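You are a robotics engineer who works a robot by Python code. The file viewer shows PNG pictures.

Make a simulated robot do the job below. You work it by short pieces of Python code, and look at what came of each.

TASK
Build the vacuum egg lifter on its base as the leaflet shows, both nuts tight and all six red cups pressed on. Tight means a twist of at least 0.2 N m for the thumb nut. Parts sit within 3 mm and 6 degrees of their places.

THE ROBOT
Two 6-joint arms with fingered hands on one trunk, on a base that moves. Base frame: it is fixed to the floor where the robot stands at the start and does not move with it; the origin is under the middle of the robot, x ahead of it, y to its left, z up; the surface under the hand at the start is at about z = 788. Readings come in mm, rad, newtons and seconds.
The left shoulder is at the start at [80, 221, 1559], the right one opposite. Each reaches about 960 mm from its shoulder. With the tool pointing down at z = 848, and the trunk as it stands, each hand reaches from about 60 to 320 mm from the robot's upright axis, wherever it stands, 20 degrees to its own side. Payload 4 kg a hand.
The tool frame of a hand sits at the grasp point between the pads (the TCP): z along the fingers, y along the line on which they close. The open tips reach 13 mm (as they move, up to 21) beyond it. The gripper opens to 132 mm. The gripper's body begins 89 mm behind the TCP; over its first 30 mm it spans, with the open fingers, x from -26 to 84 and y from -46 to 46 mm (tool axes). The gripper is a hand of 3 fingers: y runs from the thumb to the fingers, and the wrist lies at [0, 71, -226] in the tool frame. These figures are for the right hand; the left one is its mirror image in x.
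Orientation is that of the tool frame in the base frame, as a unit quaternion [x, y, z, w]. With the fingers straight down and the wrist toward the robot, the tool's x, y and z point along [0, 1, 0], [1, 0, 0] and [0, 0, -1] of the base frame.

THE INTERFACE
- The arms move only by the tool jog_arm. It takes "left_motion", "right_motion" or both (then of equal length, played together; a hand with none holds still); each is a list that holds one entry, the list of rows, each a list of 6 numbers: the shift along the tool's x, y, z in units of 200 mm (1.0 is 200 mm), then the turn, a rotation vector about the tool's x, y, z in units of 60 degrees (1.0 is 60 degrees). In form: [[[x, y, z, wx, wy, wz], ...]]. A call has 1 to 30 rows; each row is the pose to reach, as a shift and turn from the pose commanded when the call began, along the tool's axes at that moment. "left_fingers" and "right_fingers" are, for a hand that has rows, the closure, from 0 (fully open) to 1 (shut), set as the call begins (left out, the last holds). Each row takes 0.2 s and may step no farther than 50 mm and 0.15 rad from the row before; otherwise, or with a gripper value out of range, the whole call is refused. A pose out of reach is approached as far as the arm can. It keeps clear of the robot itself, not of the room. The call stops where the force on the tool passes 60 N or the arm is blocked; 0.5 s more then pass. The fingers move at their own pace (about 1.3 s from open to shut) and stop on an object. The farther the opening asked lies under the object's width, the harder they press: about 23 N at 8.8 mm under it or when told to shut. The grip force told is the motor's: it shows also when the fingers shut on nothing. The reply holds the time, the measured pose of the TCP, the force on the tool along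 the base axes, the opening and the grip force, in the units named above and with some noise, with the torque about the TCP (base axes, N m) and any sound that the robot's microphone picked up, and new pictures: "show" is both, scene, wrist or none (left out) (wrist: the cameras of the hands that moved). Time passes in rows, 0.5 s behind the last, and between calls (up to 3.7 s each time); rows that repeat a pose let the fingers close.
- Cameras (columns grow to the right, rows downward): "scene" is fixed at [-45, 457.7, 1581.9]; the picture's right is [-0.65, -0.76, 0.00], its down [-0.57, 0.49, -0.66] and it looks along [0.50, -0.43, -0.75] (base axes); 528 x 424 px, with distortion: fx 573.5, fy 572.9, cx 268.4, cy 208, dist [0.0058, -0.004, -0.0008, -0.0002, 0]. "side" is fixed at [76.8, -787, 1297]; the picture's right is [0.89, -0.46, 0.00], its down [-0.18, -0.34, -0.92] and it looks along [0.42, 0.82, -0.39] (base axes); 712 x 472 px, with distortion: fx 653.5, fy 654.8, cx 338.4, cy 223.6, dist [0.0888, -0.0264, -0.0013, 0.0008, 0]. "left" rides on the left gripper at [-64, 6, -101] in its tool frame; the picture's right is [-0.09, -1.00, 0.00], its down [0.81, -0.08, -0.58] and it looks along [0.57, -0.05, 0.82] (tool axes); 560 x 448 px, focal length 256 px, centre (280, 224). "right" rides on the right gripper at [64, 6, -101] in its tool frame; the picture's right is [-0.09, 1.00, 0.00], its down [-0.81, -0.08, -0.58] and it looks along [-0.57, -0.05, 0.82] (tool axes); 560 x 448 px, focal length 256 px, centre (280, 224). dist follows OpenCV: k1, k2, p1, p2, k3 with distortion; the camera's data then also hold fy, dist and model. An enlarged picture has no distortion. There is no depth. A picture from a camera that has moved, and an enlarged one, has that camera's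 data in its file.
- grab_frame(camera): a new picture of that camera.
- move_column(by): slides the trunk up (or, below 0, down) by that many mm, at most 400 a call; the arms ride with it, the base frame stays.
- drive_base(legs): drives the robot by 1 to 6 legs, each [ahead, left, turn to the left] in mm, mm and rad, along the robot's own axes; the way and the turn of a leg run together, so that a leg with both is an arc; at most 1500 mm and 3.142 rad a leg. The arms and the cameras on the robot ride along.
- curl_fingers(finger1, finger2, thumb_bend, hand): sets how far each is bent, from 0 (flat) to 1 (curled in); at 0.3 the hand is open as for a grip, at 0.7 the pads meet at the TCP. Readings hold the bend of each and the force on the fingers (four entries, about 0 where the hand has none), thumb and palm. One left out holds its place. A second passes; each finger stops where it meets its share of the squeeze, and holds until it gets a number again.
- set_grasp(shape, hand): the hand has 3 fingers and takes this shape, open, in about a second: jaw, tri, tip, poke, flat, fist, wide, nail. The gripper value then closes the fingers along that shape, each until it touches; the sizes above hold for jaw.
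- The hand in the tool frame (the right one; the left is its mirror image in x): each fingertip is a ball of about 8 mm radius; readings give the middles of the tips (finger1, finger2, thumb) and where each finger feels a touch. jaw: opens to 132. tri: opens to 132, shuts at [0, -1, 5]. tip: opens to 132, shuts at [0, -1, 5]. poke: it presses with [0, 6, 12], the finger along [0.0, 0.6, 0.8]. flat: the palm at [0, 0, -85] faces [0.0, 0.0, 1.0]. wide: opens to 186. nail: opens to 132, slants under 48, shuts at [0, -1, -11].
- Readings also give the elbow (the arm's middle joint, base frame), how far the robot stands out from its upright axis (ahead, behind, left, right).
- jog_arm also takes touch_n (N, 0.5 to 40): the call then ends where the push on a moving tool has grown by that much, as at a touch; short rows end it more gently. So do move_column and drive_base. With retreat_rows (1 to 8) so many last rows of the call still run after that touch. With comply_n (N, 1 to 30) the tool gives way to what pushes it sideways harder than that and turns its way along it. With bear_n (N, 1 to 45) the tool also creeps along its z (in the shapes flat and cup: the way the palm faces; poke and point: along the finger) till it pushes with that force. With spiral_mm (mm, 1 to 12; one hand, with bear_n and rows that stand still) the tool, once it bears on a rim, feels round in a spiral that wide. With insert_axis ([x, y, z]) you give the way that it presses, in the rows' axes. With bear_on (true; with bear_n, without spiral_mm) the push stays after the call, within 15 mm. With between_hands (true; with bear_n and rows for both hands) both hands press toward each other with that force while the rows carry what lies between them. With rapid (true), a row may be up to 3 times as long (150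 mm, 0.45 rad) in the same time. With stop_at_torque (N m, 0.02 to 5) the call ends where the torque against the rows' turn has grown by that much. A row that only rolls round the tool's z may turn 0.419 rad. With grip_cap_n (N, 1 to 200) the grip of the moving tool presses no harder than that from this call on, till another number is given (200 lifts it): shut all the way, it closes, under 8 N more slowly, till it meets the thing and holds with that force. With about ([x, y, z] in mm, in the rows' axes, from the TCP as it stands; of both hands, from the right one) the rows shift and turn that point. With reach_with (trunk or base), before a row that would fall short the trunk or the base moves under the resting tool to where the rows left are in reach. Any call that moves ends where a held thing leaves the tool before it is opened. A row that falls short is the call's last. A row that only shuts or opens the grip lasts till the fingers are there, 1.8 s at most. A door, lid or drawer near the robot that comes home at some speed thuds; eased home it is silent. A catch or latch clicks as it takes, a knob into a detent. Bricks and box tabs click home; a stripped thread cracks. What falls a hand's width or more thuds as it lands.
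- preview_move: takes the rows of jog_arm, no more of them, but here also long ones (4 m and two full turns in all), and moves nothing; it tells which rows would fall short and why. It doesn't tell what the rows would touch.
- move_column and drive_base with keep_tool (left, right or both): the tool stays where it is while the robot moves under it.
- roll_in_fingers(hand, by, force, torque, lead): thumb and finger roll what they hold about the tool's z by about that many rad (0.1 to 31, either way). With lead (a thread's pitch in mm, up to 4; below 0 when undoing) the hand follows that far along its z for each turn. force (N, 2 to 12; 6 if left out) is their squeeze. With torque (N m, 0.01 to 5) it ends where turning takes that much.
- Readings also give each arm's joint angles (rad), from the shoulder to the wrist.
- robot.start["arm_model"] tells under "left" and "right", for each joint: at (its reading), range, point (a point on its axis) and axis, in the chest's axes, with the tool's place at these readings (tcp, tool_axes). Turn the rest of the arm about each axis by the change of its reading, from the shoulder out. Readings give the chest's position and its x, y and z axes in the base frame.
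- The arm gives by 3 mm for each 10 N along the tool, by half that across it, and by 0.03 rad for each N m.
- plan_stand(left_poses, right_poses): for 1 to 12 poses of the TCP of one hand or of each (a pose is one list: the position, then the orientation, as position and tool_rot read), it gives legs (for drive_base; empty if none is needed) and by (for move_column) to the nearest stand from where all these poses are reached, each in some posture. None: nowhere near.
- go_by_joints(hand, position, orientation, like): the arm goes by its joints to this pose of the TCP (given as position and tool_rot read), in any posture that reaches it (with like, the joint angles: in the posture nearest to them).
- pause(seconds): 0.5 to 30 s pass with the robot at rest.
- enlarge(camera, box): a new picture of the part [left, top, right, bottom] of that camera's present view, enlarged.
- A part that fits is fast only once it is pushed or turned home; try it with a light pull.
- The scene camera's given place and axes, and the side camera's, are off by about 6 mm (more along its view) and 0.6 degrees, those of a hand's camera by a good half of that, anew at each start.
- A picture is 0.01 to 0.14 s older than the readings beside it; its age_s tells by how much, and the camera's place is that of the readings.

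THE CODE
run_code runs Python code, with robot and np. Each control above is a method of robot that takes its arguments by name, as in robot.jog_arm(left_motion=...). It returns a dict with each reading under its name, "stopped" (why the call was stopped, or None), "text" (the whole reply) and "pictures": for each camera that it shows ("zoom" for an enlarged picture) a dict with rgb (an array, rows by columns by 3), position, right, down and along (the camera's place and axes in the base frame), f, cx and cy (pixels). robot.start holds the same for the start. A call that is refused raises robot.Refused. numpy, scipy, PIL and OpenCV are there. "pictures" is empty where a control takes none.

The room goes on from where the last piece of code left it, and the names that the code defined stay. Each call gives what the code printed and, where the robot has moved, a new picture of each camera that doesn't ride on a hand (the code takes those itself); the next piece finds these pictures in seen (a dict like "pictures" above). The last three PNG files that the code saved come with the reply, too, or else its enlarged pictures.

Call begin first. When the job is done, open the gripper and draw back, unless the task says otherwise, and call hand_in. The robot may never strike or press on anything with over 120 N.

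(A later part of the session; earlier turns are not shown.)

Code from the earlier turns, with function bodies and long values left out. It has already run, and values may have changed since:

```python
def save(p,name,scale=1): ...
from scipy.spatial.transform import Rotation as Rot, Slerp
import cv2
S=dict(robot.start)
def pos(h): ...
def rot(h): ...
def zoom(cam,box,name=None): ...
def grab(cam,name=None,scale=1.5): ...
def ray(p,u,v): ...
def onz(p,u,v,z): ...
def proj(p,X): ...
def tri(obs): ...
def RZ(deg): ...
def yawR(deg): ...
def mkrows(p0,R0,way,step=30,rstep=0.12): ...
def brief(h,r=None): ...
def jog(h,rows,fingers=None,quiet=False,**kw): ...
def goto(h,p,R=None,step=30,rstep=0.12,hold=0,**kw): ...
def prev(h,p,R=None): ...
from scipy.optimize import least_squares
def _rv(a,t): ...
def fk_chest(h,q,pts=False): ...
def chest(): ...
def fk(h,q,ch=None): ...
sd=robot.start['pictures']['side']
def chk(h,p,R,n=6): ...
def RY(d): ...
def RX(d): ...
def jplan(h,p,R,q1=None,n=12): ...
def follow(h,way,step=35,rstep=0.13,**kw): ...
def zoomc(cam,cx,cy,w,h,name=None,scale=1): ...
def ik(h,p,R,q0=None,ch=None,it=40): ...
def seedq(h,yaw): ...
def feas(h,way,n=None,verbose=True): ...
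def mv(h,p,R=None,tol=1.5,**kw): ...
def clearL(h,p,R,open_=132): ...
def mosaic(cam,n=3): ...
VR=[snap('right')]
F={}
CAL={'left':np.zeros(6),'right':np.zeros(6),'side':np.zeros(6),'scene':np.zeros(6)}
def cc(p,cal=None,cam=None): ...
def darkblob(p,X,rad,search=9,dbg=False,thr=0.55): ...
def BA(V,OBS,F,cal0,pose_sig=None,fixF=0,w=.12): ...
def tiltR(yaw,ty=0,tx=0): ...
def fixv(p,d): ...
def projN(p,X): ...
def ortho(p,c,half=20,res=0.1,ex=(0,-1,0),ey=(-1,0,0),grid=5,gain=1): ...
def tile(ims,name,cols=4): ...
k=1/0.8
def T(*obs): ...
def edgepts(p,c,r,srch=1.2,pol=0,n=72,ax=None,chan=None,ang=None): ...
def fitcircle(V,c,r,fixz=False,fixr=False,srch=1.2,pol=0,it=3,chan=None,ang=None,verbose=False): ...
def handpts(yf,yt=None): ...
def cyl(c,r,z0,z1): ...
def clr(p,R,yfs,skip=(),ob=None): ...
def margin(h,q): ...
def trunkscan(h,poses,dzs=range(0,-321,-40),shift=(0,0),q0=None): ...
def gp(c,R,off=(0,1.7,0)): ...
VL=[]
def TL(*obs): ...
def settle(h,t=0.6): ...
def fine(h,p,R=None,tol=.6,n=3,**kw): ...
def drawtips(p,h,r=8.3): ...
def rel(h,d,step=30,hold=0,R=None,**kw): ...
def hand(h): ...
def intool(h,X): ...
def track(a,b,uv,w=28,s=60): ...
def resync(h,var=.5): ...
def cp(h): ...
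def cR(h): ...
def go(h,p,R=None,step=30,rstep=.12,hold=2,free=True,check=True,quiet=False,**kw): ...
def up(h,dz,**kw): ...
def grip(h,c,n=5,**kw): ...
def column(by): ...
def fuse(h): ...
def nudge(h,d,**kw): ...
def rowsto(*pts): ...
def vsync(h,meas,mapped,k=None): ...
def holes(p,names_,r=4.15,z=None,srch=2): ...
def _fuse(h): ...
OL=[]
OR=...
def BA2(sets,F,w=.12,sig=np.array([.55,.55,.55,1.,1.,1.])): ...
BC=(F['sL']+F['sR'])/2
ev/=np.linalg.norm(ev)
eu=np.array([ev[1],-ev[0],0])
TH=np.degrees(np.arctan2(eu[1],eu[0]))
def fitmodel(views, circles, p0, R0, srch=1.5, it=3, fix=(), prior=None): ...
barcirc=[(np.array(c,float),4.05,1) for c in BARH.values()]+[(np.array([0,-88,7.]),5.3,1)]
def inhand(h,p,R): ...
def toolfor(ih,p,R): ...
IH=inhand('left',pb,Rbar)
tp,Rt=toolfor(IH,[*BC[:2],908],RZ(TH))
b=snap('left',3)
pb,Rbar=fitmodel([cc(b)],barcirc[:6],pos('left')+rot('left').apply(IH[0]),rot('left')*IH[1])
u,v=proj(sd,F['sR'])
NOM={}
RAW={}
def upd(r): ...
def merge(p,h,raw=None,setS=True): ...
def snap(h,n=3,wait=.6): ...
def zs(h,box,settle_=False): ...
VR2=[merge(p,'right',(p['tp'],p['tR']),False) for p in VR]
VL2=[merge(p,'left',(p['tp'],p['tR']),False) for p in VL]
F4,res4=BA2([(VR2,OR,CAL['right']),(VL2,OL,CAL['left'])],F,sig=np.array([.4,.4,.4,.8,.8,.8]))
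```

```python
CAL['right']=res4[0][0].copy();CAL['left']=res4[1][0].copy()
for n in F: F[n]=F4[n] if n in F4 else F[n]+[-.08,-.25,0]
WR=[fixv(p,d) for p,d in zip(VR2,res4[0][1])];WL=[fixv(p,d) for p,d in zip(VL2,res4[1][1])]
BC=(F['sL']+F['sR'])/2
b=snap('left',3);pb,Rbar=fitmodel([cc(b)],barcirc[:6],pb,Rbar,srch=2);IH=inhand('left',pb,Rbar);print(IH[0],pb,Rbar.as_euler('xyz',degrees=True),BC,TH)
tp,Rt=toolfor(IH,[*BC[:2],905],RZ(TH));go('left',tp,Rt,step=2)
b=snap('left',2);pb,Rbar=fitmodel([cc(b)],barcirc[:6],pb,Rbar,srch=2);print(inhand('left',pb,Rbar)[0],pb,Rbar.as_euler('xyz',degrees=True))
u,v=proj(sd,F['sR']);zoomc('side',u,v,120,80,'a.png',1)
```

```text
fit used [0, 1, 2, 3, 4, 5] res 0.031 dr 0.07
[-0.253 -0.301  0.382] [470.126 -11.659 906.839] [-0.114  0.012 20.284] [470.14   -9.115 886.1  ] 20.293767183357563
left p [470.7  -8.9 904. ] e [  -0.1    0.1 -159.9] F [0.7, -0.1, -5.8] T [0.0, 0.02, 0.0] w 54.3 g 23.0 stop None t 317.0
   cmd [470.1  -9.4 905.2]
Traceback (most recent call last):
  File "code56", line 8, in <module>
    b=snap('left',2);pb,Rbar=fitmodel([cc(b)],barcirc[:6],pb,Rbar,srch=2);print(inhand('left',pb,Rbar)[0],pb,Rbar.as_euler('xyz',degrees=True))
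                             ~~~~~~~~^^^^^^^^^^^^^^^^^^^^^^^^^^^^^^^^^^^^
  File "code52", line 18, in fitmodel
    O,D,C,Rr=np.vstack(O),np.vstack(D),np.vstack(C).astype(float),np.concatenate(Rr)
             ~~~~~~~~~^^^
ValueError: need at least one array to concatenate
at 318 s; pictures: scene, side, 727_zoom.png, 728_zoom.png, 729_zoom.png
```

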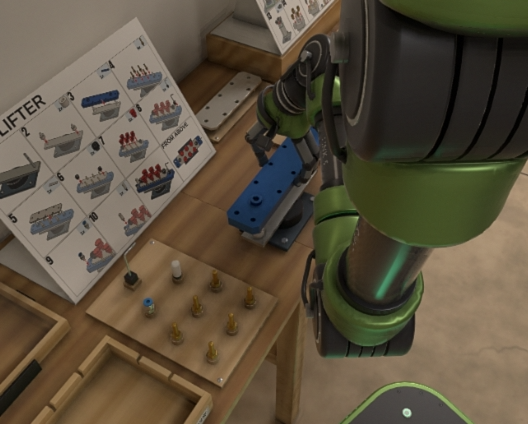

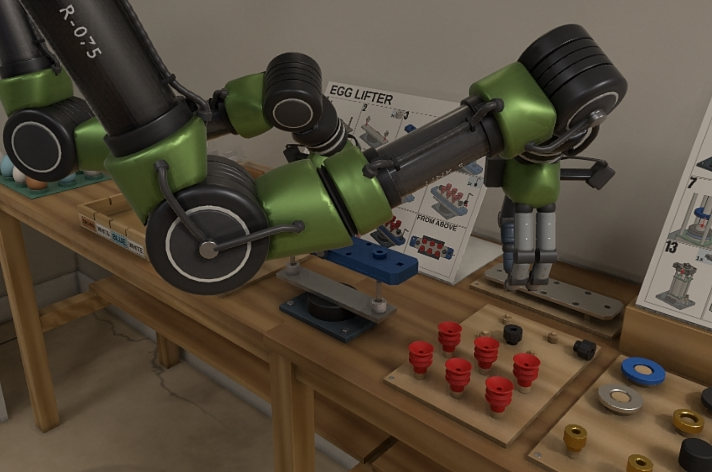

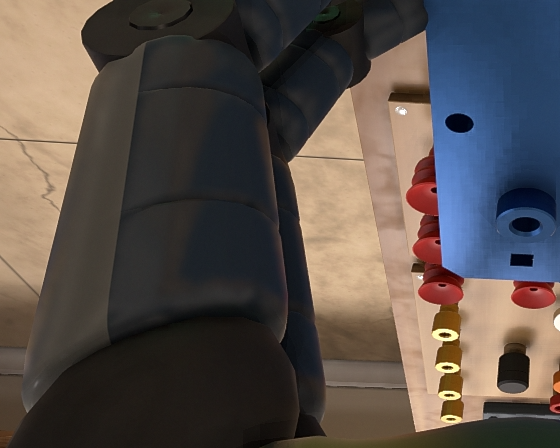

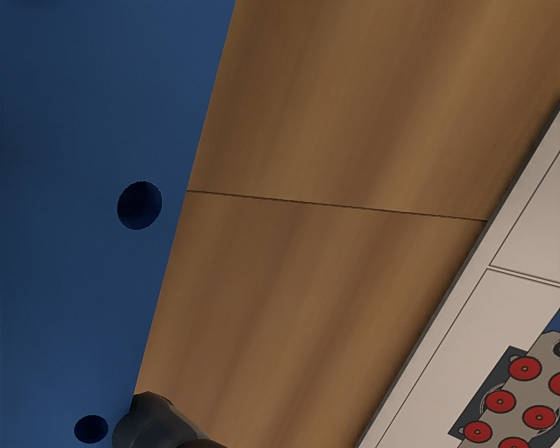

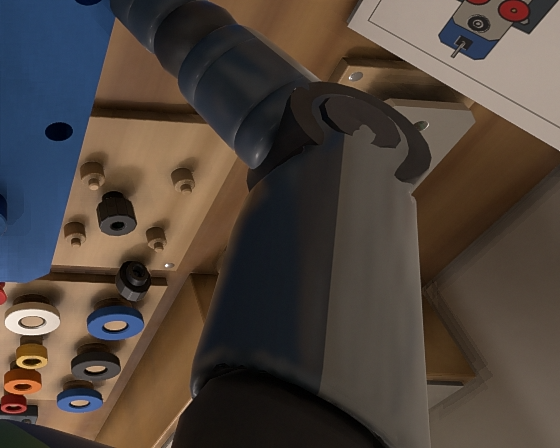

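```python
def held(h,IH,circ,n=2,srch=2,**kw):
    b=snap(h,n);p,R=fitmodel([cc(b)],circ,pos(h)+rot(h).apply(IH[0]),rot(h)*IH[1],srch=srch,**kw)
    ih=inhand(h,p,R);print('  part',p.round(1),R.as_euler('xyz',degrees=True).round(2),'inhand',ih[0].round(2));return p,R,ih,b
r=go('left',[tp[0],tp[1],894],step=1,touch_n=3,hold=0,free=False);hand('left')
pb,Rbar,ih,b=held('left',IH,barcirc[:6])
u,v=proj(sd,F['sR']);zoomc('side',u,v,120,80,'a.png',1)
```

```text
left p [469.8 -10.3 893.6] e [   0.     0.2 -159.9] F [-0.7, -0.3, -5.8] T [0.02, -0.01, 0.01] w 54.3 g 23.6 stop None t 320.5
   cmd [469.9  -9.5 894. ]
  tips [[-11.6, 35.6, 4.7], [11.8, 35.5, 4.7], [-0.5, -36.7, 4.1]] ff [11.2, 11.2, 0.0, 0.0, 22.5, 0.1] touch [[-11.6, 30.1, 4.8], [11.5, 29.8, 5.8], [1.1, -30.9, 3.0]]
  fit used [0, 1, 2, 3, 4, 5] res 0.043 dr 0.04
  part [470.3  -9.4 893. ] [-0.03  0.12 20.19] inhand [-0.24 -0.31  0.41]
at 321 s; pictures: scene, side, a.png
```

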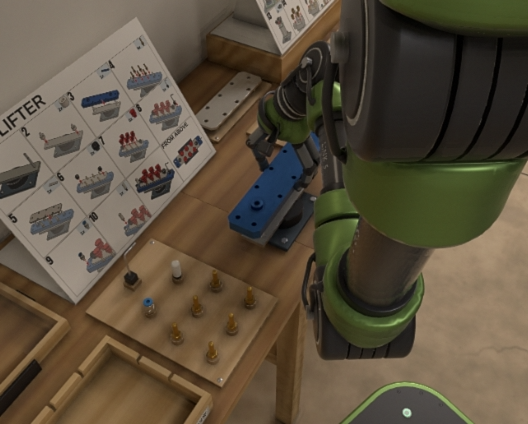

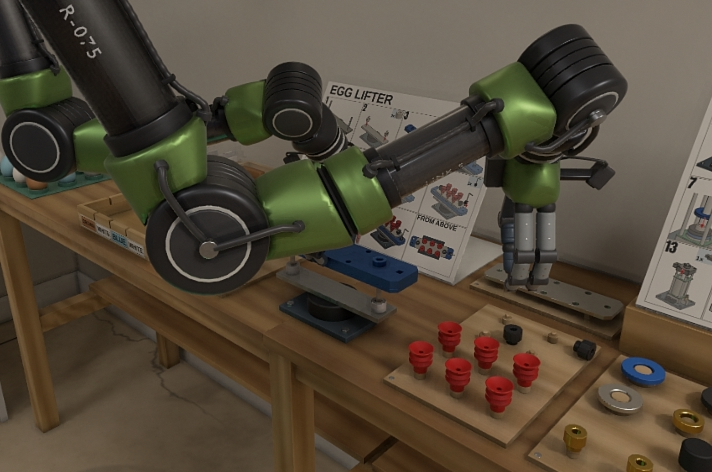

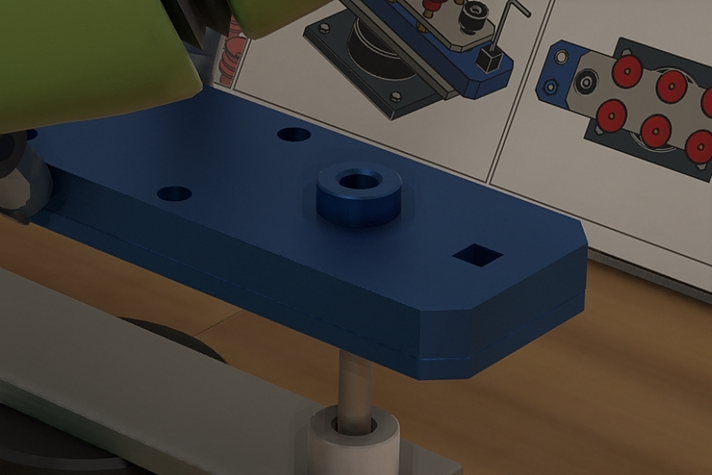

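```python
r=go('left',[tp[0],tp[1],858],step=2,touch_n=5,hold=0,free=False)
if not r['stopped']: r=go('left',[tp[0],tp[1],848],step=1,touch_n=4,hold=0,free=False)
upd(robot.pause(seconds=1));brief('left');hand('left')
pb,Rbar,ih,b=held('left',IH,barcirc[:6])
u,v=proj(sd,F['sR']);zoomc('side',u,v+20,120,80,'a.png',1)
```

```text
left p [470.8  -9.6 857.9] e [   0.     0.2 -159.9] F [-0.1, -0.1, -5.5] T [0.01, 0.03, -0.02] w 54.3 g 23.3 stop None t 325.1
   cmd [469.9  -9.5 858. ]
left p [470.8  -9.5 854. ] e [   0.     0.2 -159.9] F [0.9, 1.0, -4.5] T [0.03, -0.02, -0.02] w 54.3 g 22.8 stop stopped in row 6 (left hand): the force on the tool changed by as much as was asked; the commanded pose now lies on the row's line, as far along as the tool got t 326.8
   cmd [469.9  -9.5 854. ]
left p [470.8  -9.5 853.9] e [   0.     0.2 -159.9] F [-0.5, -0.7, -4.4] T [0.01, -0.04, -0.02] w 54.3 g 23.2 stop None t 327.8
  tips [[-12.0, 34.2, 5.4], [11.8, 34.2, 5.8], [0.0, -37.6, 3.9]] ff [11.3, 11.3, 0.0, 0.0, 22.5, 0.1] touch [[-11.8, 29.1, 5.1], [11.6, 28.4, 4.6], [-0.5, -31.3, 3.9]]
  fit used [0, 1, 2, 3, 4, 5] res 0.04 dr 0.04
  part [471.2  -9.  854. ] [ 0.15  0.89 20.21] inhand [-0.25 -1.18  0.46]
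at 328 s; pictures: scene, side, a.png
```

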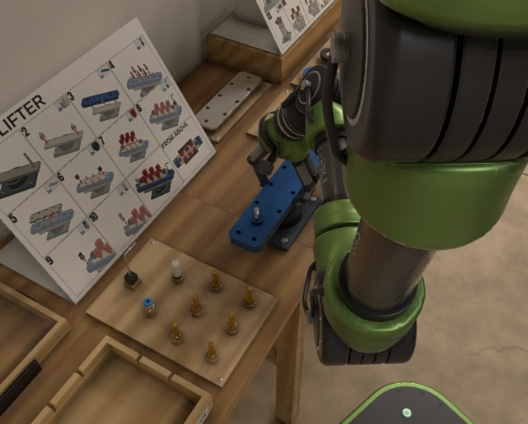

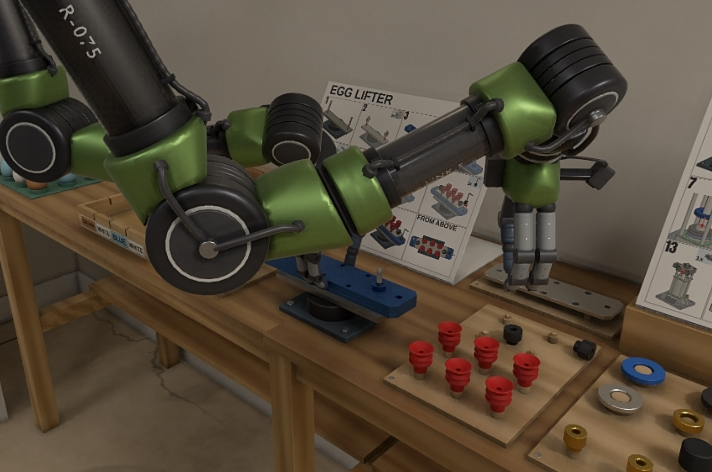

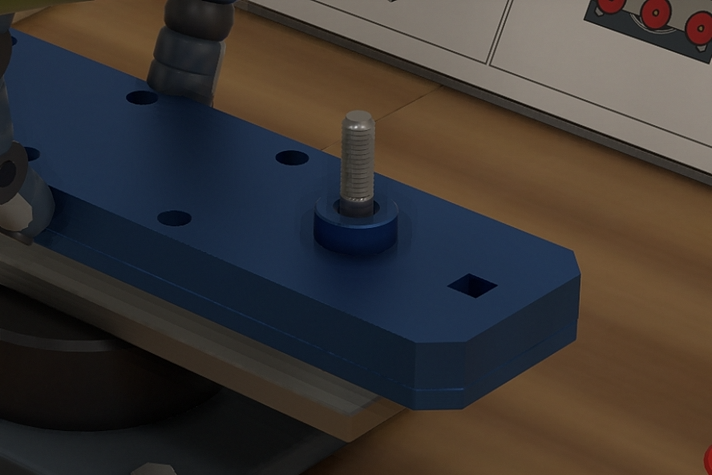

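```python
r=go('left',[tp[0],tp[1],852.3],step=1,hold=2,free=False)
grip('left',1-72/132,n=5)
go('left',[tp[0],tp[1],925],step=15)
VB=[snap('left',3)]
go('left',[*(BC[:2]+ev[:2]*50),935],tiltR(-150,-20));VB.append(snap('left',3))
go('left',[*(BC[:2]+ev[:2]*60),935],tiltR(-125,-10));VB.append(snap('left',3))
for b in VB:
    pb,Rbar=fitmodel([cc(b)],barcirc[:8],[*BC[:2],853],RZ(TH),srch=2);print(pb,Rbar.as_euler('xyz',degrees=True))
save(VB[1],'a.png',.7)
```

```text
left p [470.8  -9.6 853.7] e [   0.     0.2 -159.9] F [-1.4, -0.4, -2.5] T [0.03, -0.04, -0.01] w 54.3 g 23.0 stop None t 329.3
   cmd [469.9  -9.5 852.3]
left p [471.   -9.6 854.1] e [   0.     0.2 -159.9] F [-0.5, 0.8, 1.1] T [0.01, 0.01, 0.02] w 71.2 g 0.0 stop None t 331.7
  tips [[-11.8, 44.1, 4.8], [11.9, 43.5, 5.4], [0.0, -45.0, 4.2]] ff [0.0, 0.1, 0.1, 0.1, 0.0, 0.0] touch [[-12.3, 29.0, 5.3], [11.8, 29.1, 4.6], [-0.1, -30.5, 4.3]]
left p [469.4 -12.5 924.5] e [   0.     0.2 -159.9] F [0.1, -0.1, -0.3] T [-0.01, -0.01, -0.05] w 71.2 g 0.1 stop None t 333.3
   cmd [469.8 -10.3 924.9]
left p [452.8  36.6 936.3] e [ -19.9   -0.1 -149.9] F [0.9, 0.5, -0.2] T [0.01, 0.02, 0.01] w 71.2 g 0.1 stop None t 335.8
   cmd [452.8  37.6 935.2]
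left p [449.3  48.  936.2] e [  -9.9   -0.1 -125.1] F [-1.4, 0.4, -0.2] T [0.01, 0.03, -0.01] w 71.2 g 0.0 stop None t 337.9
   cmd [449.3  47.3 935.3]
  fit used [0, 1, 2, 3, 4, 5] res 0.032 dr 0.05
[469.779  -9.67  855.286] [ 0.173  0.029 20.152]
  fit used [0, 1, 2, 3, 4, 5, 6, 7] res 0.055 dr 0.06
[469.269  -9.417 855.105] [ 0.226  0.11  20.174]
  fit used [0, 1, 2, 3, 4, 5, 6, 7] res 0.046 dr 0.04
[470.117  -9.717 854.233] [ 0.076  0.138 20.235]
at 339 s; pictures: scene, side, a.png
```

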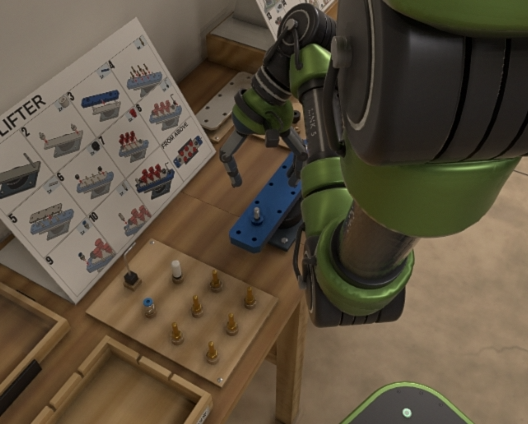

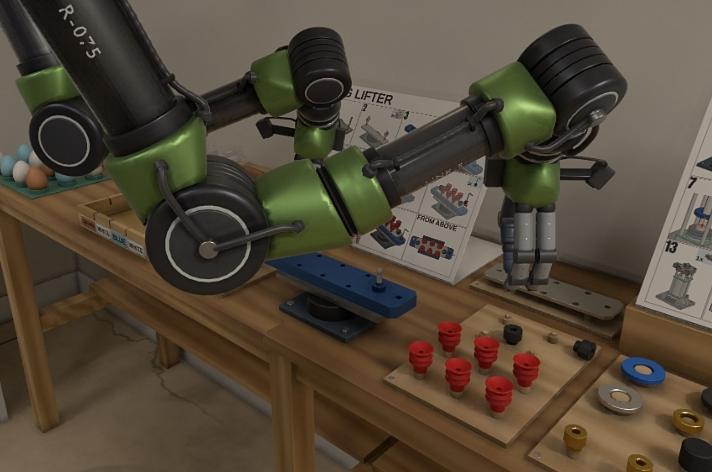

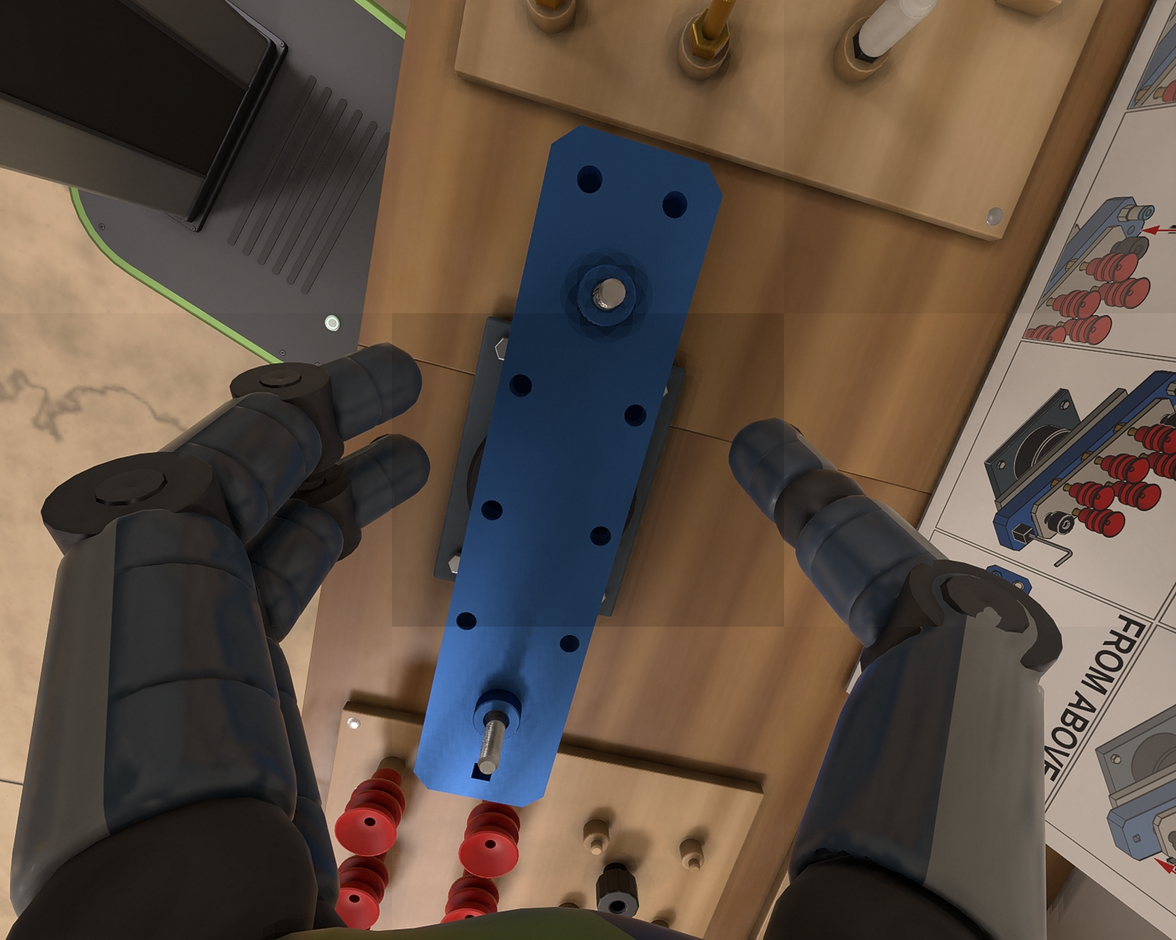

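```python
PB=np.array([469.8,-9.55,854.7]);RB=RZ(20.2)
def bar(u,v,z=0): return PB+RB.apply([u,v,z])
print(fitcircle([WL[i] for i in(0,1,2,7)],F['fit'],7.2,srch=2,pol=-1,chan=[-.5,0,.5]))
n1=np.array([416.0,182.3,834.2]);NP={}
for i in range(3):
    NP[i+1]=n1+ev*55*i;NP[i+4]=n1+ev*55*i-eu*65
ims=[]
for i in range(1,7):
    for j in(1,7):
        ims.append(ortho(WL[j],[*NP[i][:2],807],14,.125,ex=-ev,ey=-eu,grid=4,gain=1.3))
for i in range(1,7):
    for j in(1,7):
        ims.append(ortho(WL[j],NP[i],14,.125,ex=-ev,ey=-eu,grid=4,gain=1.3))
tile(ims,'a.png',6)
for yaw in(-130,-190,110):
  print(yaw);trunkscan('left',[([*NP[i][:2],z],yawR(yaw)) for i in(1,6) for z in(808,930)]+[(bar(22,-50,z),yawR(yaw)) for z in(15,70)],dzs=(-40,-100,-160),q0=[-.5,.1,0,1.3,-.5,-.9,-2.3] if yaw<0 else None)
```

```text
(array([445.607, 290.989, 821.251,   7.314]), 0.15, 288)
-130
-40 [0.91, 0.57, 0.74, 0.35, 0.62, 0.47]
-100 [0.77, 0.41, 0.56, 0.17, 0.46, 0.33]
-160 [0.58, 0.26, 0.36, 0.01, 0.32, 0.21]
-190
-40 [None, None, None, None, 0.48, 0.41]
-100 [None, None, None, None, 0.4, 0.34]
-160 [None, None, None, None, 0.34, 0.29]
110
-40 [0.82, 0.54, 0.6, 0.33, 0.85, 0.74]
-100 [0.68, 0.4, 0.46, 0.2, 0.74, 0.65]
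-160 [0.55, 0.26, 0.33, 0.06, 0.65, 0.57]
at 339 s; pictures: a.png
```

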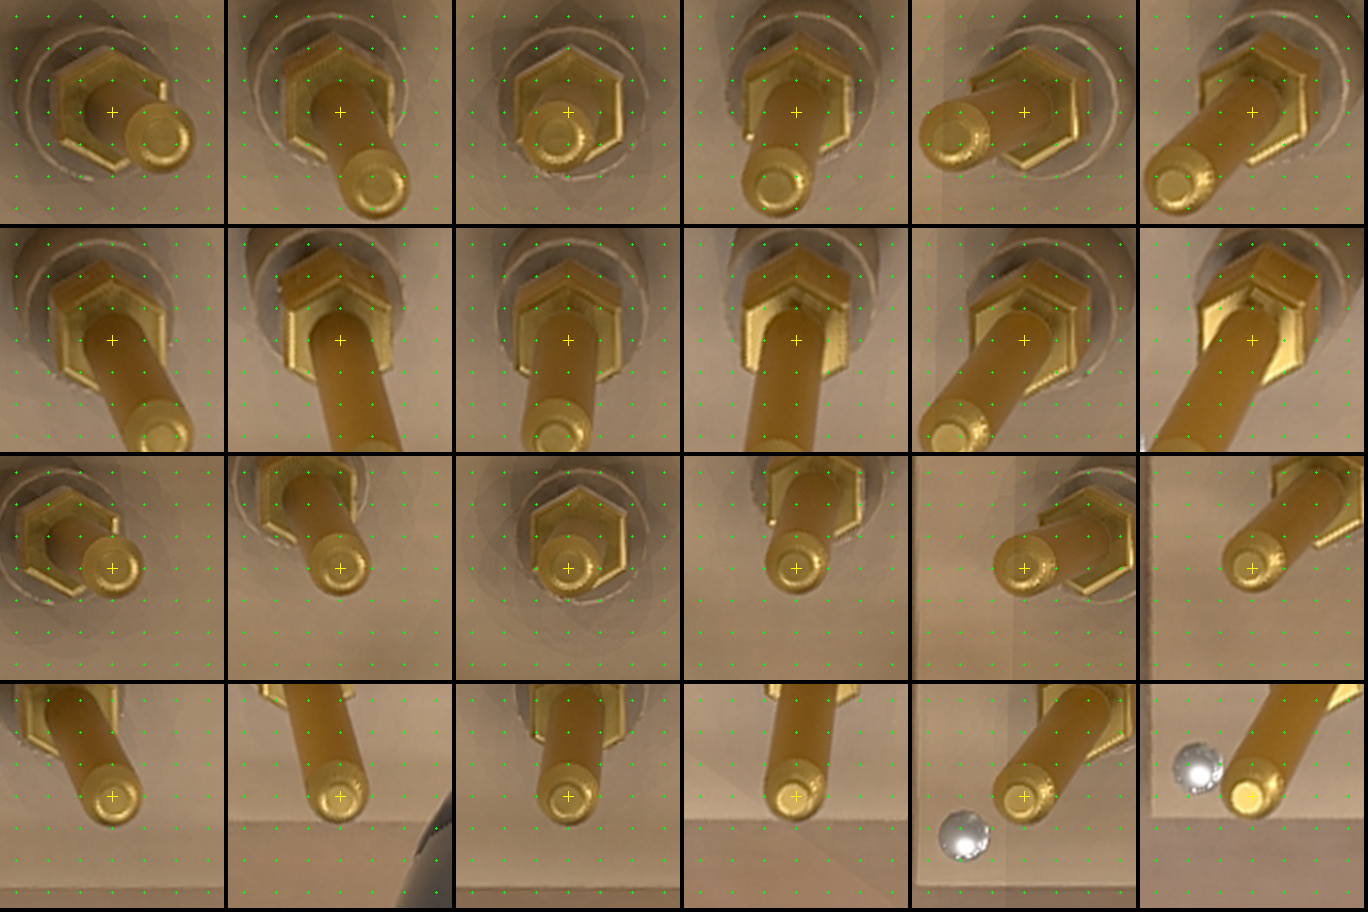

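```python
column(100)
upd(robot.set_grasp(shape='tip',hand='left'));grip('left',0.82,n=6,grip_cap_n=6)
def curl(h,**kw):
    r=upd(robot.curl_fingers(hand=h,**kw));print('  bend',r[h+'_bend'],'w',r[h+'_width'],'g',r[h+'_gripper_force'],'F',r[h+'_wrist_force']);hand(h);return r
for kw in [dict(finger1=.6,finger2=.66,thumb_bend=.66),dict(finger2=.7,thumb_bend=.7),dict(finger2=.75,thumb_bend=.75),dict(finger2=.8,thumb_bend=.8),dict(finger2=.7,thumb_bend=.7)]:
    curl('left',**kw)
go('left',[*NP[1][:2],960],yawR(-130))
u,v=proj(sd,pos('left'));a=zoomc('side',u,v-10,90,60);b=zs('left',[180,130,400,306],True);tile([a['rgb'],b['rgb']],'a.png')
```

```text
right p [ 561.4 -291.3 1058.6] e [  -0.     0.1 -115. ] F [1.1, 0.2, -0.8] T [0.02, 0.02, 0.0] w 23.9 g 0.0 stop None t 341.4
left p [ 449.9   47.3 1035.3] e [  -9.9   -0.1 -125.1] F [0.6, -0.1, -0.6] T [-0.02, 0.0, 0.02] w 71.2 g 0.0 stop None t 342.0
[3.7, -1.9, 1524.3] None
left p [ 449.9   47.3 1035.4] e [  -9.9   -0.1 -125.1] F [-0.3, -0.1, 0.0] T [0.02, 0.01, 0.04] w 23.2 g 0.1 stop None t 345.8
  tips [[-11.8, 20.4, 4.9], [11.3, 20.3, 5.3], [-0.4, -21.6, 3.9]] ff [0.0, 0.0, 0.1, 0.1, 0.0, 0.1] touch [[-12.3, 29.0, 5.3], [11.8, 29.1, 4.6], [-0.1, -30.5, 4.3]]
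  bend [0.6, 0.66, 0.66] w 26.5 g 0.1 F [-0.1, 0.0, 1.3]
  tips [[-12.2, 23.8, 5.6], [12.2, 15.5, 5.3], [0.2, -16.5, 4.4]] ff [0.0, 0.1, 0.0, 0.1, 0.0, 0.1] touch [[-12.3, 29.0, 5.3], [11.8, 29.1, 4.6], [-0.1, -30.5, 4.3]]
  bend [0.6, 0.69, 0.7] w 20.3 g 0.0 F [-0.1, 0.4, -0.6]
  tips [[-12.2, 23.8, 5.6], [12.4, 8.5, 6.1], [-0.1, -9.5, 4.2]] ff [0.0, 0.0, 0.1, 0.0, 0.0, 0.1] touch [[-12.3, 29.0, 5.3], [11.8, 29.1, 4.6], [-0.1, -30.5, 4.3]]
  bend [0.6, 0.72, 0.74] w 15.2 g 0.1 F [0.4, -1.3, 0.0]
  tips [[-12.2, 23.8, 5.6], [12.5, 5.7, 3.0], [0.3, -2.9, 0.8]] ff [0.0, 0.1, 0.1, 0.1, 0.1, 0.0] touch [[-12.3, 29.0, 5.3], [11.8, 29.1, 4.6], [-0.1, -30.5, 4.3]]
  bend [0.6, 0.71, 0.76] w 12.4 g 0.1 F [0.4, 0.0, -0.1]
  tips [[-12.2, 23.8, 5.6], [12.2, 6.1, 3.2], [-0.2, 0.0, 0.1]] ff [0.0, 0.1, 0.1, 0.0, 0.0, 0.0] touch [[-12.3, 29.0, 5.3], [11.8, 29.1, 4.6], [-0.1, -30.5, 4.3]]
  bend [0.6, 0.7, 0.7] w 20.3 g 0.1 F [-0.1, -0.6, -1.1]
  tips [[-12.2, 23.8, 5.6], [12.8, 8.3, 4.8], [0.1, -9.0, 4.9]] ff [0.0, 0.0, 0.0, 0.0, 0.0, 0.0] touch [[-12.3, 29.0, 5.3], [11.8, 29.1, 4.6], [-0.1, -30.5, 4.3]]
left p [414.2 184.1 960.7] e [  -0.2    0.2 -130.1] F [0.5, 0.0, 0.9] T [0.01, 0.0, -0.04] w 20.3 g 0.0 stop None t 354.0
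   cmd [415.8 182.5 960.1]
at 355 s; pictures: scene, side, a.png
```

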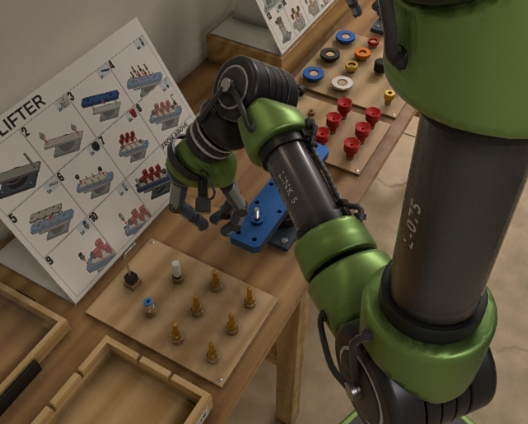

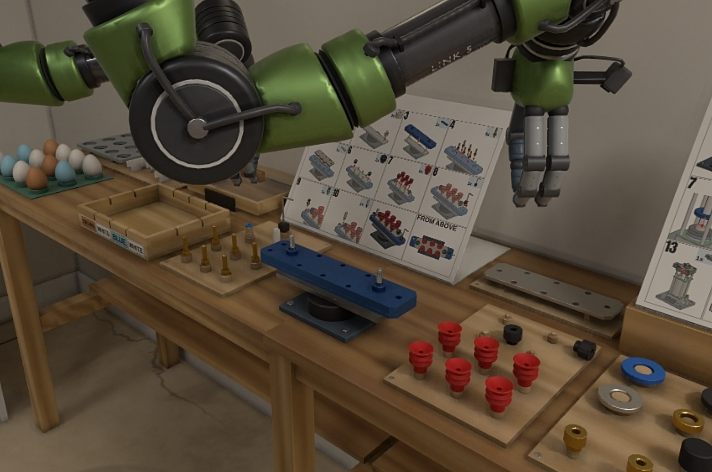

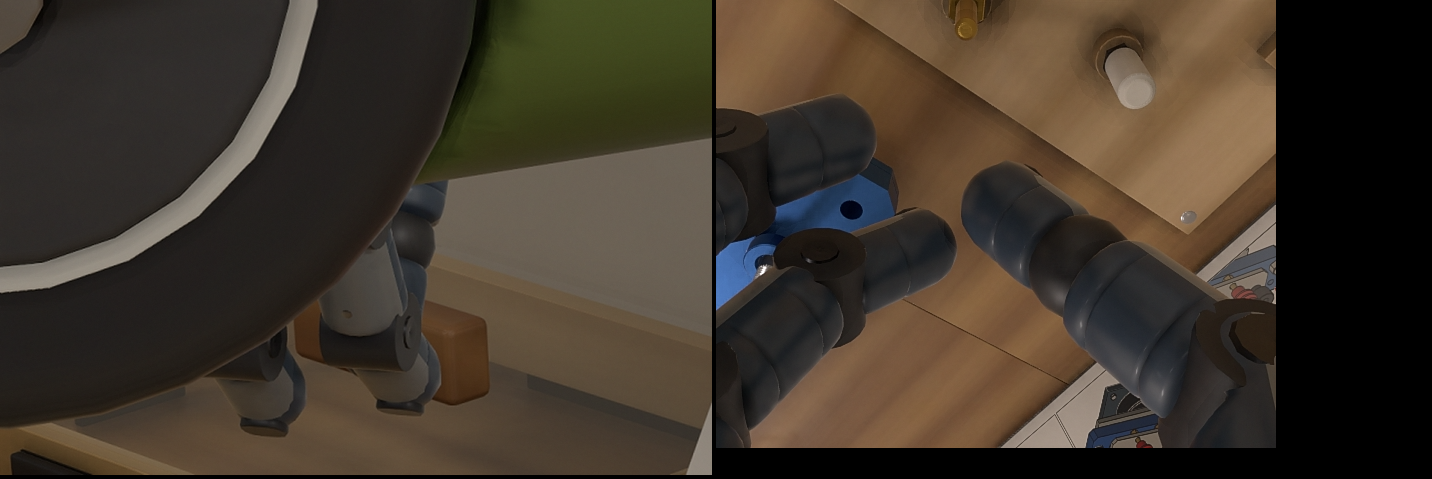

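```python
curl('left',finger1=.6,finger2=.655,thumb_bend=.655)
PIN=np.array([6.2,-0.5,0]);Rn=yawR(-120)
go('left',gp([*NP[1][:2],870],Rn,PIN),Rn)
def tipfit(b,X,fixz=True):
    q=cc(b);return q,fitcircle([q],X,2.0,fixz=fixz,srch=1.2,pol=0)
b=zs('left',[220,130,340,226],True);q=cc(b)
tile([b['rgb'],ortho(q,NP[1],10,.045,grid=2)],'a.png');print(intool('left',NP[1]))
```

```text
bend [0.6, 0.66, 0.66] w 27.9 g 0.0 F [0.2, 0.9, -0.2]
  tips [[-12.2, 23.8, 5.6], [11.8, 15.1, 4.7], [-0.2, -16.0, 5.0]] ff [0.1, 0.0, 0.0, 0.0, 0.0, 0.0] touch [[-12.3, 29.0, 5.3], [11.8, 29.1, 4.6], [-0.1, -30.5, 4.3]]
left p [411.6 185.4 870. ] e [   0.1   -0.1 -120.1] F [1.1, -0.2, -0.1] T [-0.02, -0.01, 0.01] w 27.6 g 0.0 stop None t 358.0
   cmd [410.6 185.  870. ]
[ 5.682  0.363 36.271]
at 359 s; pictures: scene, side, a.png
```

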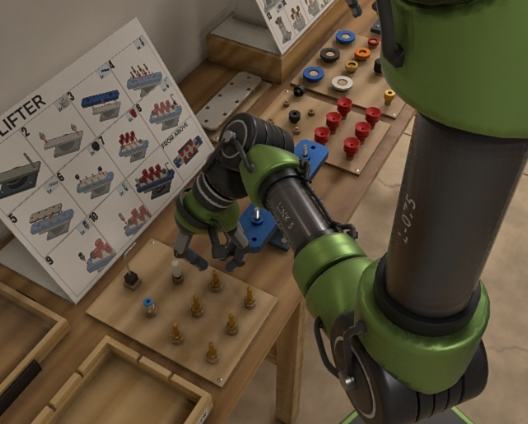

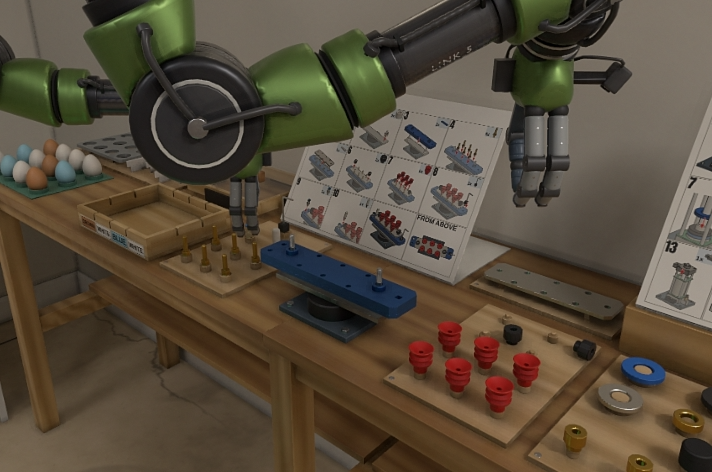

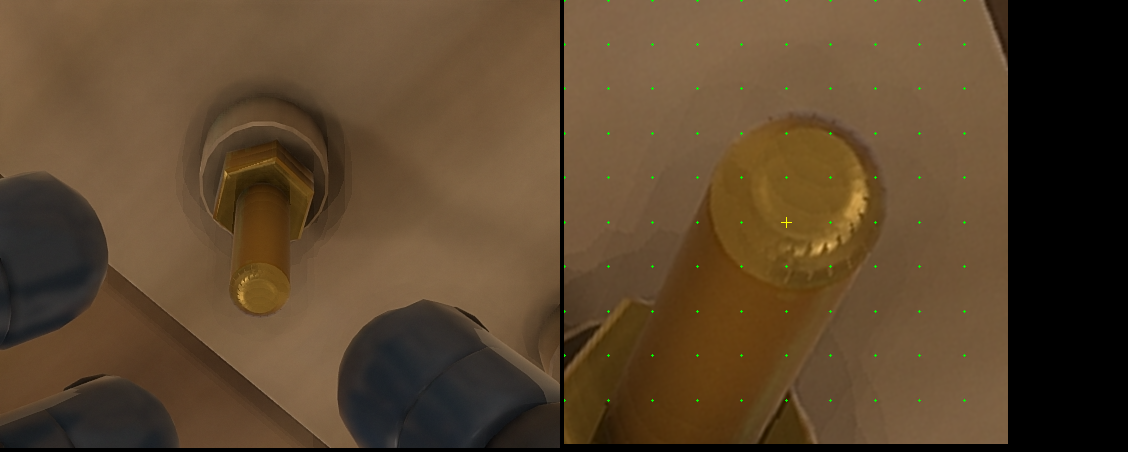

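```python
obs=[(q,*proj(q,NP[1]+[1.5,-1.0,0]))]+[(WL[j],*proj(WL[j],NP[1])) for j in(1,7)]+[(WL[3],445*k,610*k)]
print(tri(obs))
ims=[]
for j in range(len(WL)):
    uv=proj(WL[j],NP[1])
    if 30<uv[0]<WL[j]['rgb'].shape[1]-30 and 30<uv[1]<WL[j]['rgb'].shape[0]-30:
        ims.append(ortho(WL[j],NP[1]+[0,0,1.5],8,.07,grid=2));print(j,(WL[j]['position']-NP[1]).round())
ims.append(ortho(q,NP[1]+[0,0,1.5],8,.07,grid=2))
ims.append(ortho(q,[*NP[1][:2],805.5],12,.105,grid=2));ims.append(ortho(q,[*NP[1][:2],798.5],12,.105,grid=2))
tile(ims,'a.png',6)
print(fitcircle([q]+[WL[j] for j in(1,7)],[*NP[1][:2],798.5],9.6,srch=1.,pol=0))
```

```text
(array([416.492, 182.27 , 835.488]), [0.7, 0.56, 0.4, 0.37])
0 [ 64. 104. 247.]
1 [  8.  50. 204.]
2 [ 20.  33. 217.]
3 [ 97. -46. 236.]
4 [ 128. -106.  229.]
5 [124. -49. 229.]
6 [ 135. -135.  214.]
7 [ 59.  60. 217.]
(array([416.23 , 182.208, 799.418,   9.373]), 0.11, 189)
at 359 s; pictures: a.png
```

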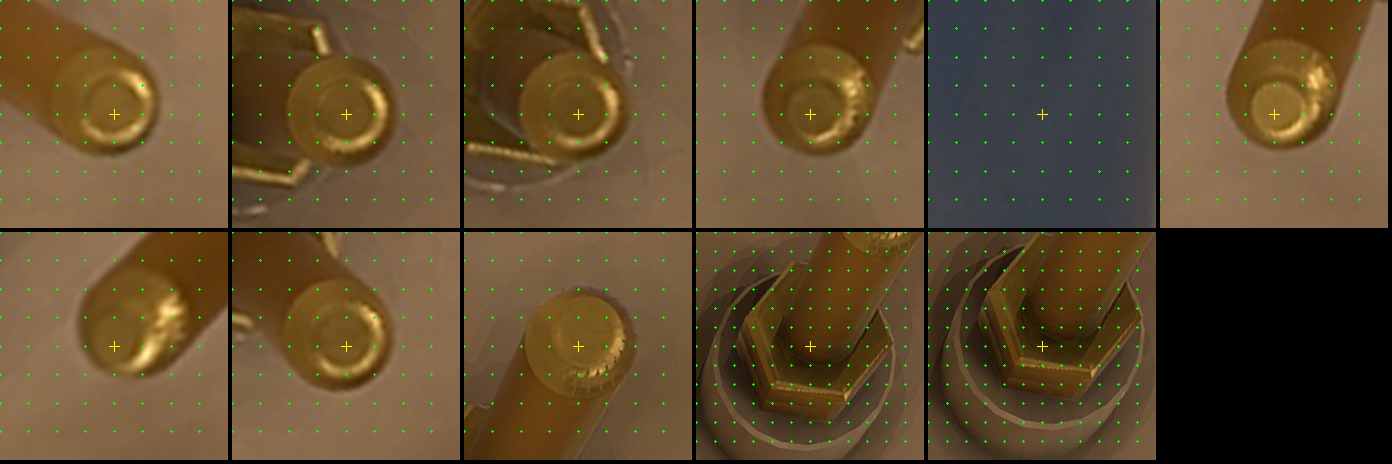

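```python
for i in NP: NP[i]=NP[i]+[.3,-.1,1.1]
from scipy.spatial import ConvexHull
def ring(r,z,n=40,ph=0): 
    t=np.radians(ph)+np.arange(n)*2*np.pi/n;return np.c_[r*np.cos(t),r*np.sin(t),np.full(n,z)]
# nipple frame: origin at the hex's underside, x along a corner
NIP=[np.vstack([ring(3.75,7),ring(3.75,33.6),ring(3.1,35.0),ring(2.0,36)]),np.vstack([ring(7.4,0.3,6),ring(7.4,6.7,6)])]
def gold(im):
    f=im.astype(np.float32)+3;return (f[...,0]+.3*f[...,1]-1.3*f[...,2])/f.sum(-1)
def contour(q,pieces,p,R,ds=4):
    out=[];hulls=[]
    for P in pieces:
        uv=projN(q,p+R.apply(P));hv=ConvexHull(uv).vertices;hulls.append((P[hv],uv[hv]))
    for k_,(P,uv) in enumerate(hulls):
        L=np.linalg.norm(np.roll(uv,-1,0)-uv,axis=1);cum=np.r_[0,np.cumsum(L)]
        for s in np.arange(0,cum[-1],ds):
            i=np.searchsorted(cum,s,side='right')-1;t=(s-cum[i])/L[i];j=(i+1)%len(uv);u=uv[i]*(1-t)+uv[j]*t;d=(uv[j]-uv[i])/L[i]
            if any(cv2.pointPolygonTest(o[1].astype(np.float32),(float(u[0]),float(u[1])),True)>-2 for m,o in enumerate(hulls) if m!=k_): continue
            out.append((P[i]*(1-t)+P[j]*t,np.array([d[1],-d[0]])))
    return np.array([o[0] for o in out]),np.array([o[1] for o in out])
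def silfit(views,pieces,p,R,feat=gold,sig=(3,3,.02,.1,.1,.1),srch=(3,1.5,.8,.5),thr=.03,pivot=(0,0,0),show=True):
    p0,R0=np.array(p,float),R;x=np.zeros(6);pv=np.array(pivot,float)
    def pose(x):
        Rr=Rot.from_rotvec(x[3:])*R0;return p0+x[:3]+R0.apply(pv)-Rr.apply(pv),Rr
    G=[cv2.GaussianBlur(feat(q['rgb']),(0,0),1.0) for q in views]
    for sr in srch:
        p,R=pose(x);M=[]
        for q,g in zip(views,G):
            P,N=contour(q,pieces,p,R);uv=projN(q,p+R.apply(P));sc_=q['f']/((p-q['position'])@q['along'])
            t=np.arange(-sr*sc_-2,sr*sc_+2.1,.5);U=uv[:,None,:]+N[:,None,:]*t[None,:,None]-.5
            I=cv2.remap(g,U[...,0].astype(np.float32),U[...,1].astype(np.float32),cv2.INTER_LINEAR,borderMode=cv2.BORDER_REPLICATE)
            D=I[:,:-6]-I[:,6:];j=D.argmax(1);s=D.max(1);ok=(s>thr)&(j>0)&(j<D.shape[1]-1)
            M.append((q,P[ok],N[ok],(uv+N*t[j+3][:,None])[ok],sc_,ok.mean()))
        def f(x):
            p,R=pose(x);return np.concatenate([((projN(q,p+R.apply(P))-E)*N).sum(1)/sc_ for q,P,N,E,sc_,_ in M]+[x/np.array(sig)*.12])
        s=least_squares(f,x,loss='cauchy',f_scale=max(.12,sr/6),x_scale=np.array(sig));x=s.x
    p,R=pose(x);ims=[]
    for q in views:
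        im=(255*(q['rgb']/255.)**.65).astype(np.uint8);P,N=contour(q,pieces,p,R,7)
        for u in projN(q,p+R.apply(P)): cv2.circle(im,(int(u[0]),int(u[1])),1,(0,255,0),-1)
        ims.append(im)
    print('  sil inl',round(float((np.abs(s.fun)<.2).mean()),2),'found',[round(m[5],2) for m in M])
    return p,R,ims
def lookat(h,X,half=50,settle_=True):
    if settle_: settle(h)
    c,M=NOM[h];q=dict(position=pos(h)+rot(h).apply(c),f=255.8,cx=280,cy=224,cam=h);q['right'],q['down'],q['along']=(rot(h)*M).as_matrix().T
    u,v=proj(cc(q),X);u=np.clip(u,half*1.25,560-half*1.25);v=np.clip(v,half,448-half)
    return cc(zs(h,[u-half*1.25,v-half,u+half*1.25,v+half]))
ZH=799.3
def nipple_seen(i):
    q=lookat('left',[*NP[i][:2],818]);p,R,ims=silfit([q],NIP,[*NP[i][:2],ZH],RZ(TH),sig=(3,3,.02,.005,.005,.1))
    print('  nipple',p.round(1),R.as_euler('xyz',degrees=True).round(1),'intool',intool('left',p).round(1));return p,R,ims
p,R,ims0=nipple_seen(1);vsync('left',p,NP[1])
go('left',gp([*NP[1][:2],818],Rn,PIN),Rn,step=4,touch_n=3,hold=0)
p,R,ims=nipple_seen(1);tile(ims0+ims,'a.png')
```

```text
sil inl 0.8 found [np.float64(0.9)]
  nipple [417.  181.8 799.3] [ 0.8  0.7 20.4] intool [ 6.7  0.3 71.2]
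  vsync [-0.02  0.91] 0.46
left p [411.7 185.5 818.8] e [   0.1   -0.1 -120.1] F [-0.2, 0.0, -0.4] T [0.02, 0.03, -0.02] w 27.6 g 0.0 stop None t 363.1
   cmd [410.8 184.9 818.1]
  sil inl 0.74 found [np.float64(0.93)]
  nipple [417.2 182.1 799.3] [ 1.1  0.5 19.9] intool [ 7.   0.2 19.6]
at 364 s; pictures: scene, side, a.png
```

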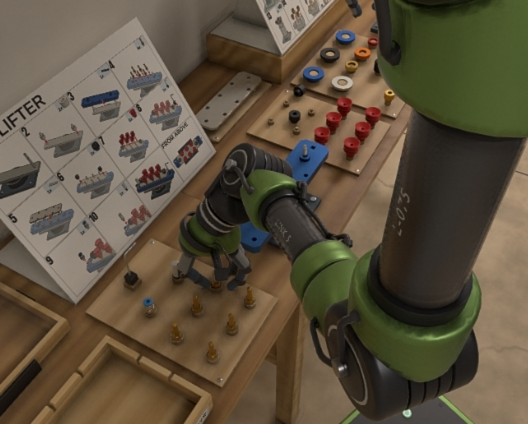

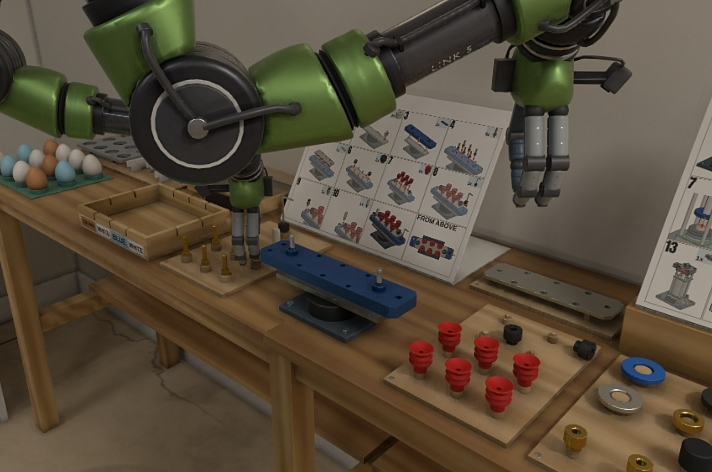

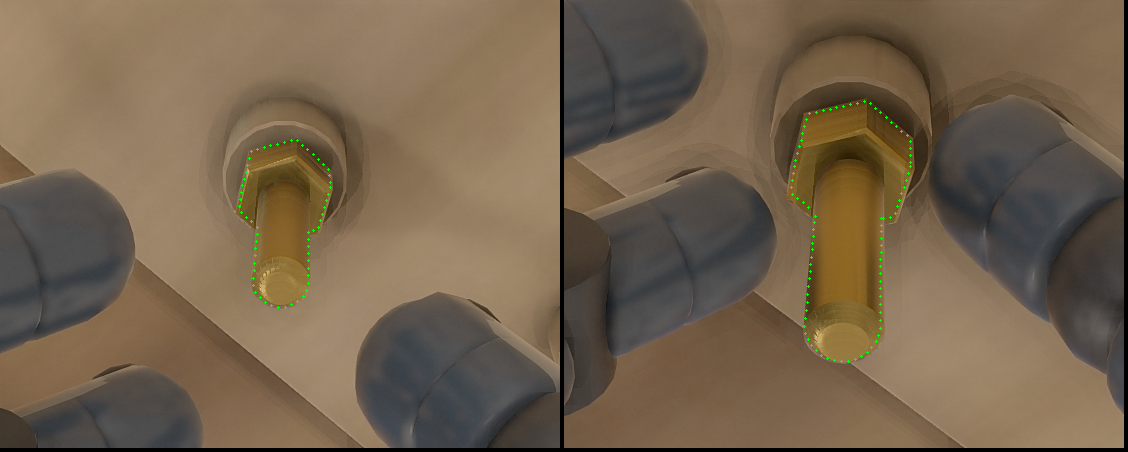

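```python
NIP=[np.vstack([ring(3.9,7),ring(3.9,33.6),ring(3.2,35.1),ring(2.0,36)]),np.vstack([ring(7.5,0.2,6),ring(7.5,7.0,6)])]
curl('left',finger2=.78,thumb_bend=.78);settle('left',1);brief('left');hand('left')
def nipple_held(p0,R0,h='left',sigz=.02):
    q=lookat(h,np.array(p0)+[0,0,18]);p,R,ims=silfit([q],NIP,p0,R0,sig=(3,3,sigz,.1,.1,.3),pivot=(0,0,14))
    print('  nipple',p.round(1),R.as_euler('xyz',degrees=True).round(1),'intool',intool(h,p).round(1));return p,R,ims
p,R,ims0=nipple_held([*NP[1][:2],ZH],RZ(TH));IH=inhand('left',p,R)
up('left',4,step=1,free=False);hand('left');settle('left')
p,R,ims=nipple_held(pos('left')+rot('left').apply(IH[0]),rot('left')*IH[1]);tile(ims0+ims,'a.png')
```

```text
bend [0.6, 0.69, 0.76] w 18.4 g 3.7 F [-0.1, 0.1, -0.4]
  tips [[-12.2, 23.8, 5.6], [12.5, 11.0, 4.5], [0.0, -7.2, 1.8]] ff [0.0, 3.8, 0.0, 0.0, 3.7, 0.0] touch [None, [7.0, 5.9, 5.8], [5.0, -0.8, 2.3]]
left p [411.7 185.5 818.9] e [   0.1   -0.1 -120.1] F [-0.4, -0.3, 0.1] T [0.01, 0.0, -0.03] w 18.3 g 4.0 stop None t 365.6
  tips [[-12.2, 23.8, 5.6], [12.5, 11.0, 4.5], [0.0, -7.2, 1.8]] ff [0.0, 3.7, 0.1, 0.1, 3.8, 0.0] touch [None, [7.9, 6.0, 4.9], [3.5, -1.0, 1.0]]
  sil inl 0.85 found [np.float64(0.69)]
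  nipple [416.6 181.2 799.4] [ 5.2 -2.5 31.1] intool [ 7.   1.3 19.7]
left p [411.5 184.9 822.5] e [   0.1   -0.1 -120.1] F [0.7, -0.1, -0.5] T [0.04, -0.04, 0.02] w 18.3 g 3.7 stop None t 367.5
   cmd [410.8 184.9 822.1]
  tips [[-12.2, 23.8, 5.6], [12.5, 11.0, 4.5], [0.0, -7.2, 1.8]] ff [0.0, 3.8, 0.0, 0.0, 3.6, 0.0] touch [None, [8.2, 5.5, 5.2], [3.8, -0.4, 2.3]]
  sil inl 0.86 found [np.float64(0.74)]
  nipple [415.8 181.3 803. ] [ 5.8 -3.8 32.4] intool [ 5.8  0.9 19. ]
at 369 s; pictures: scene, side, a.png
```

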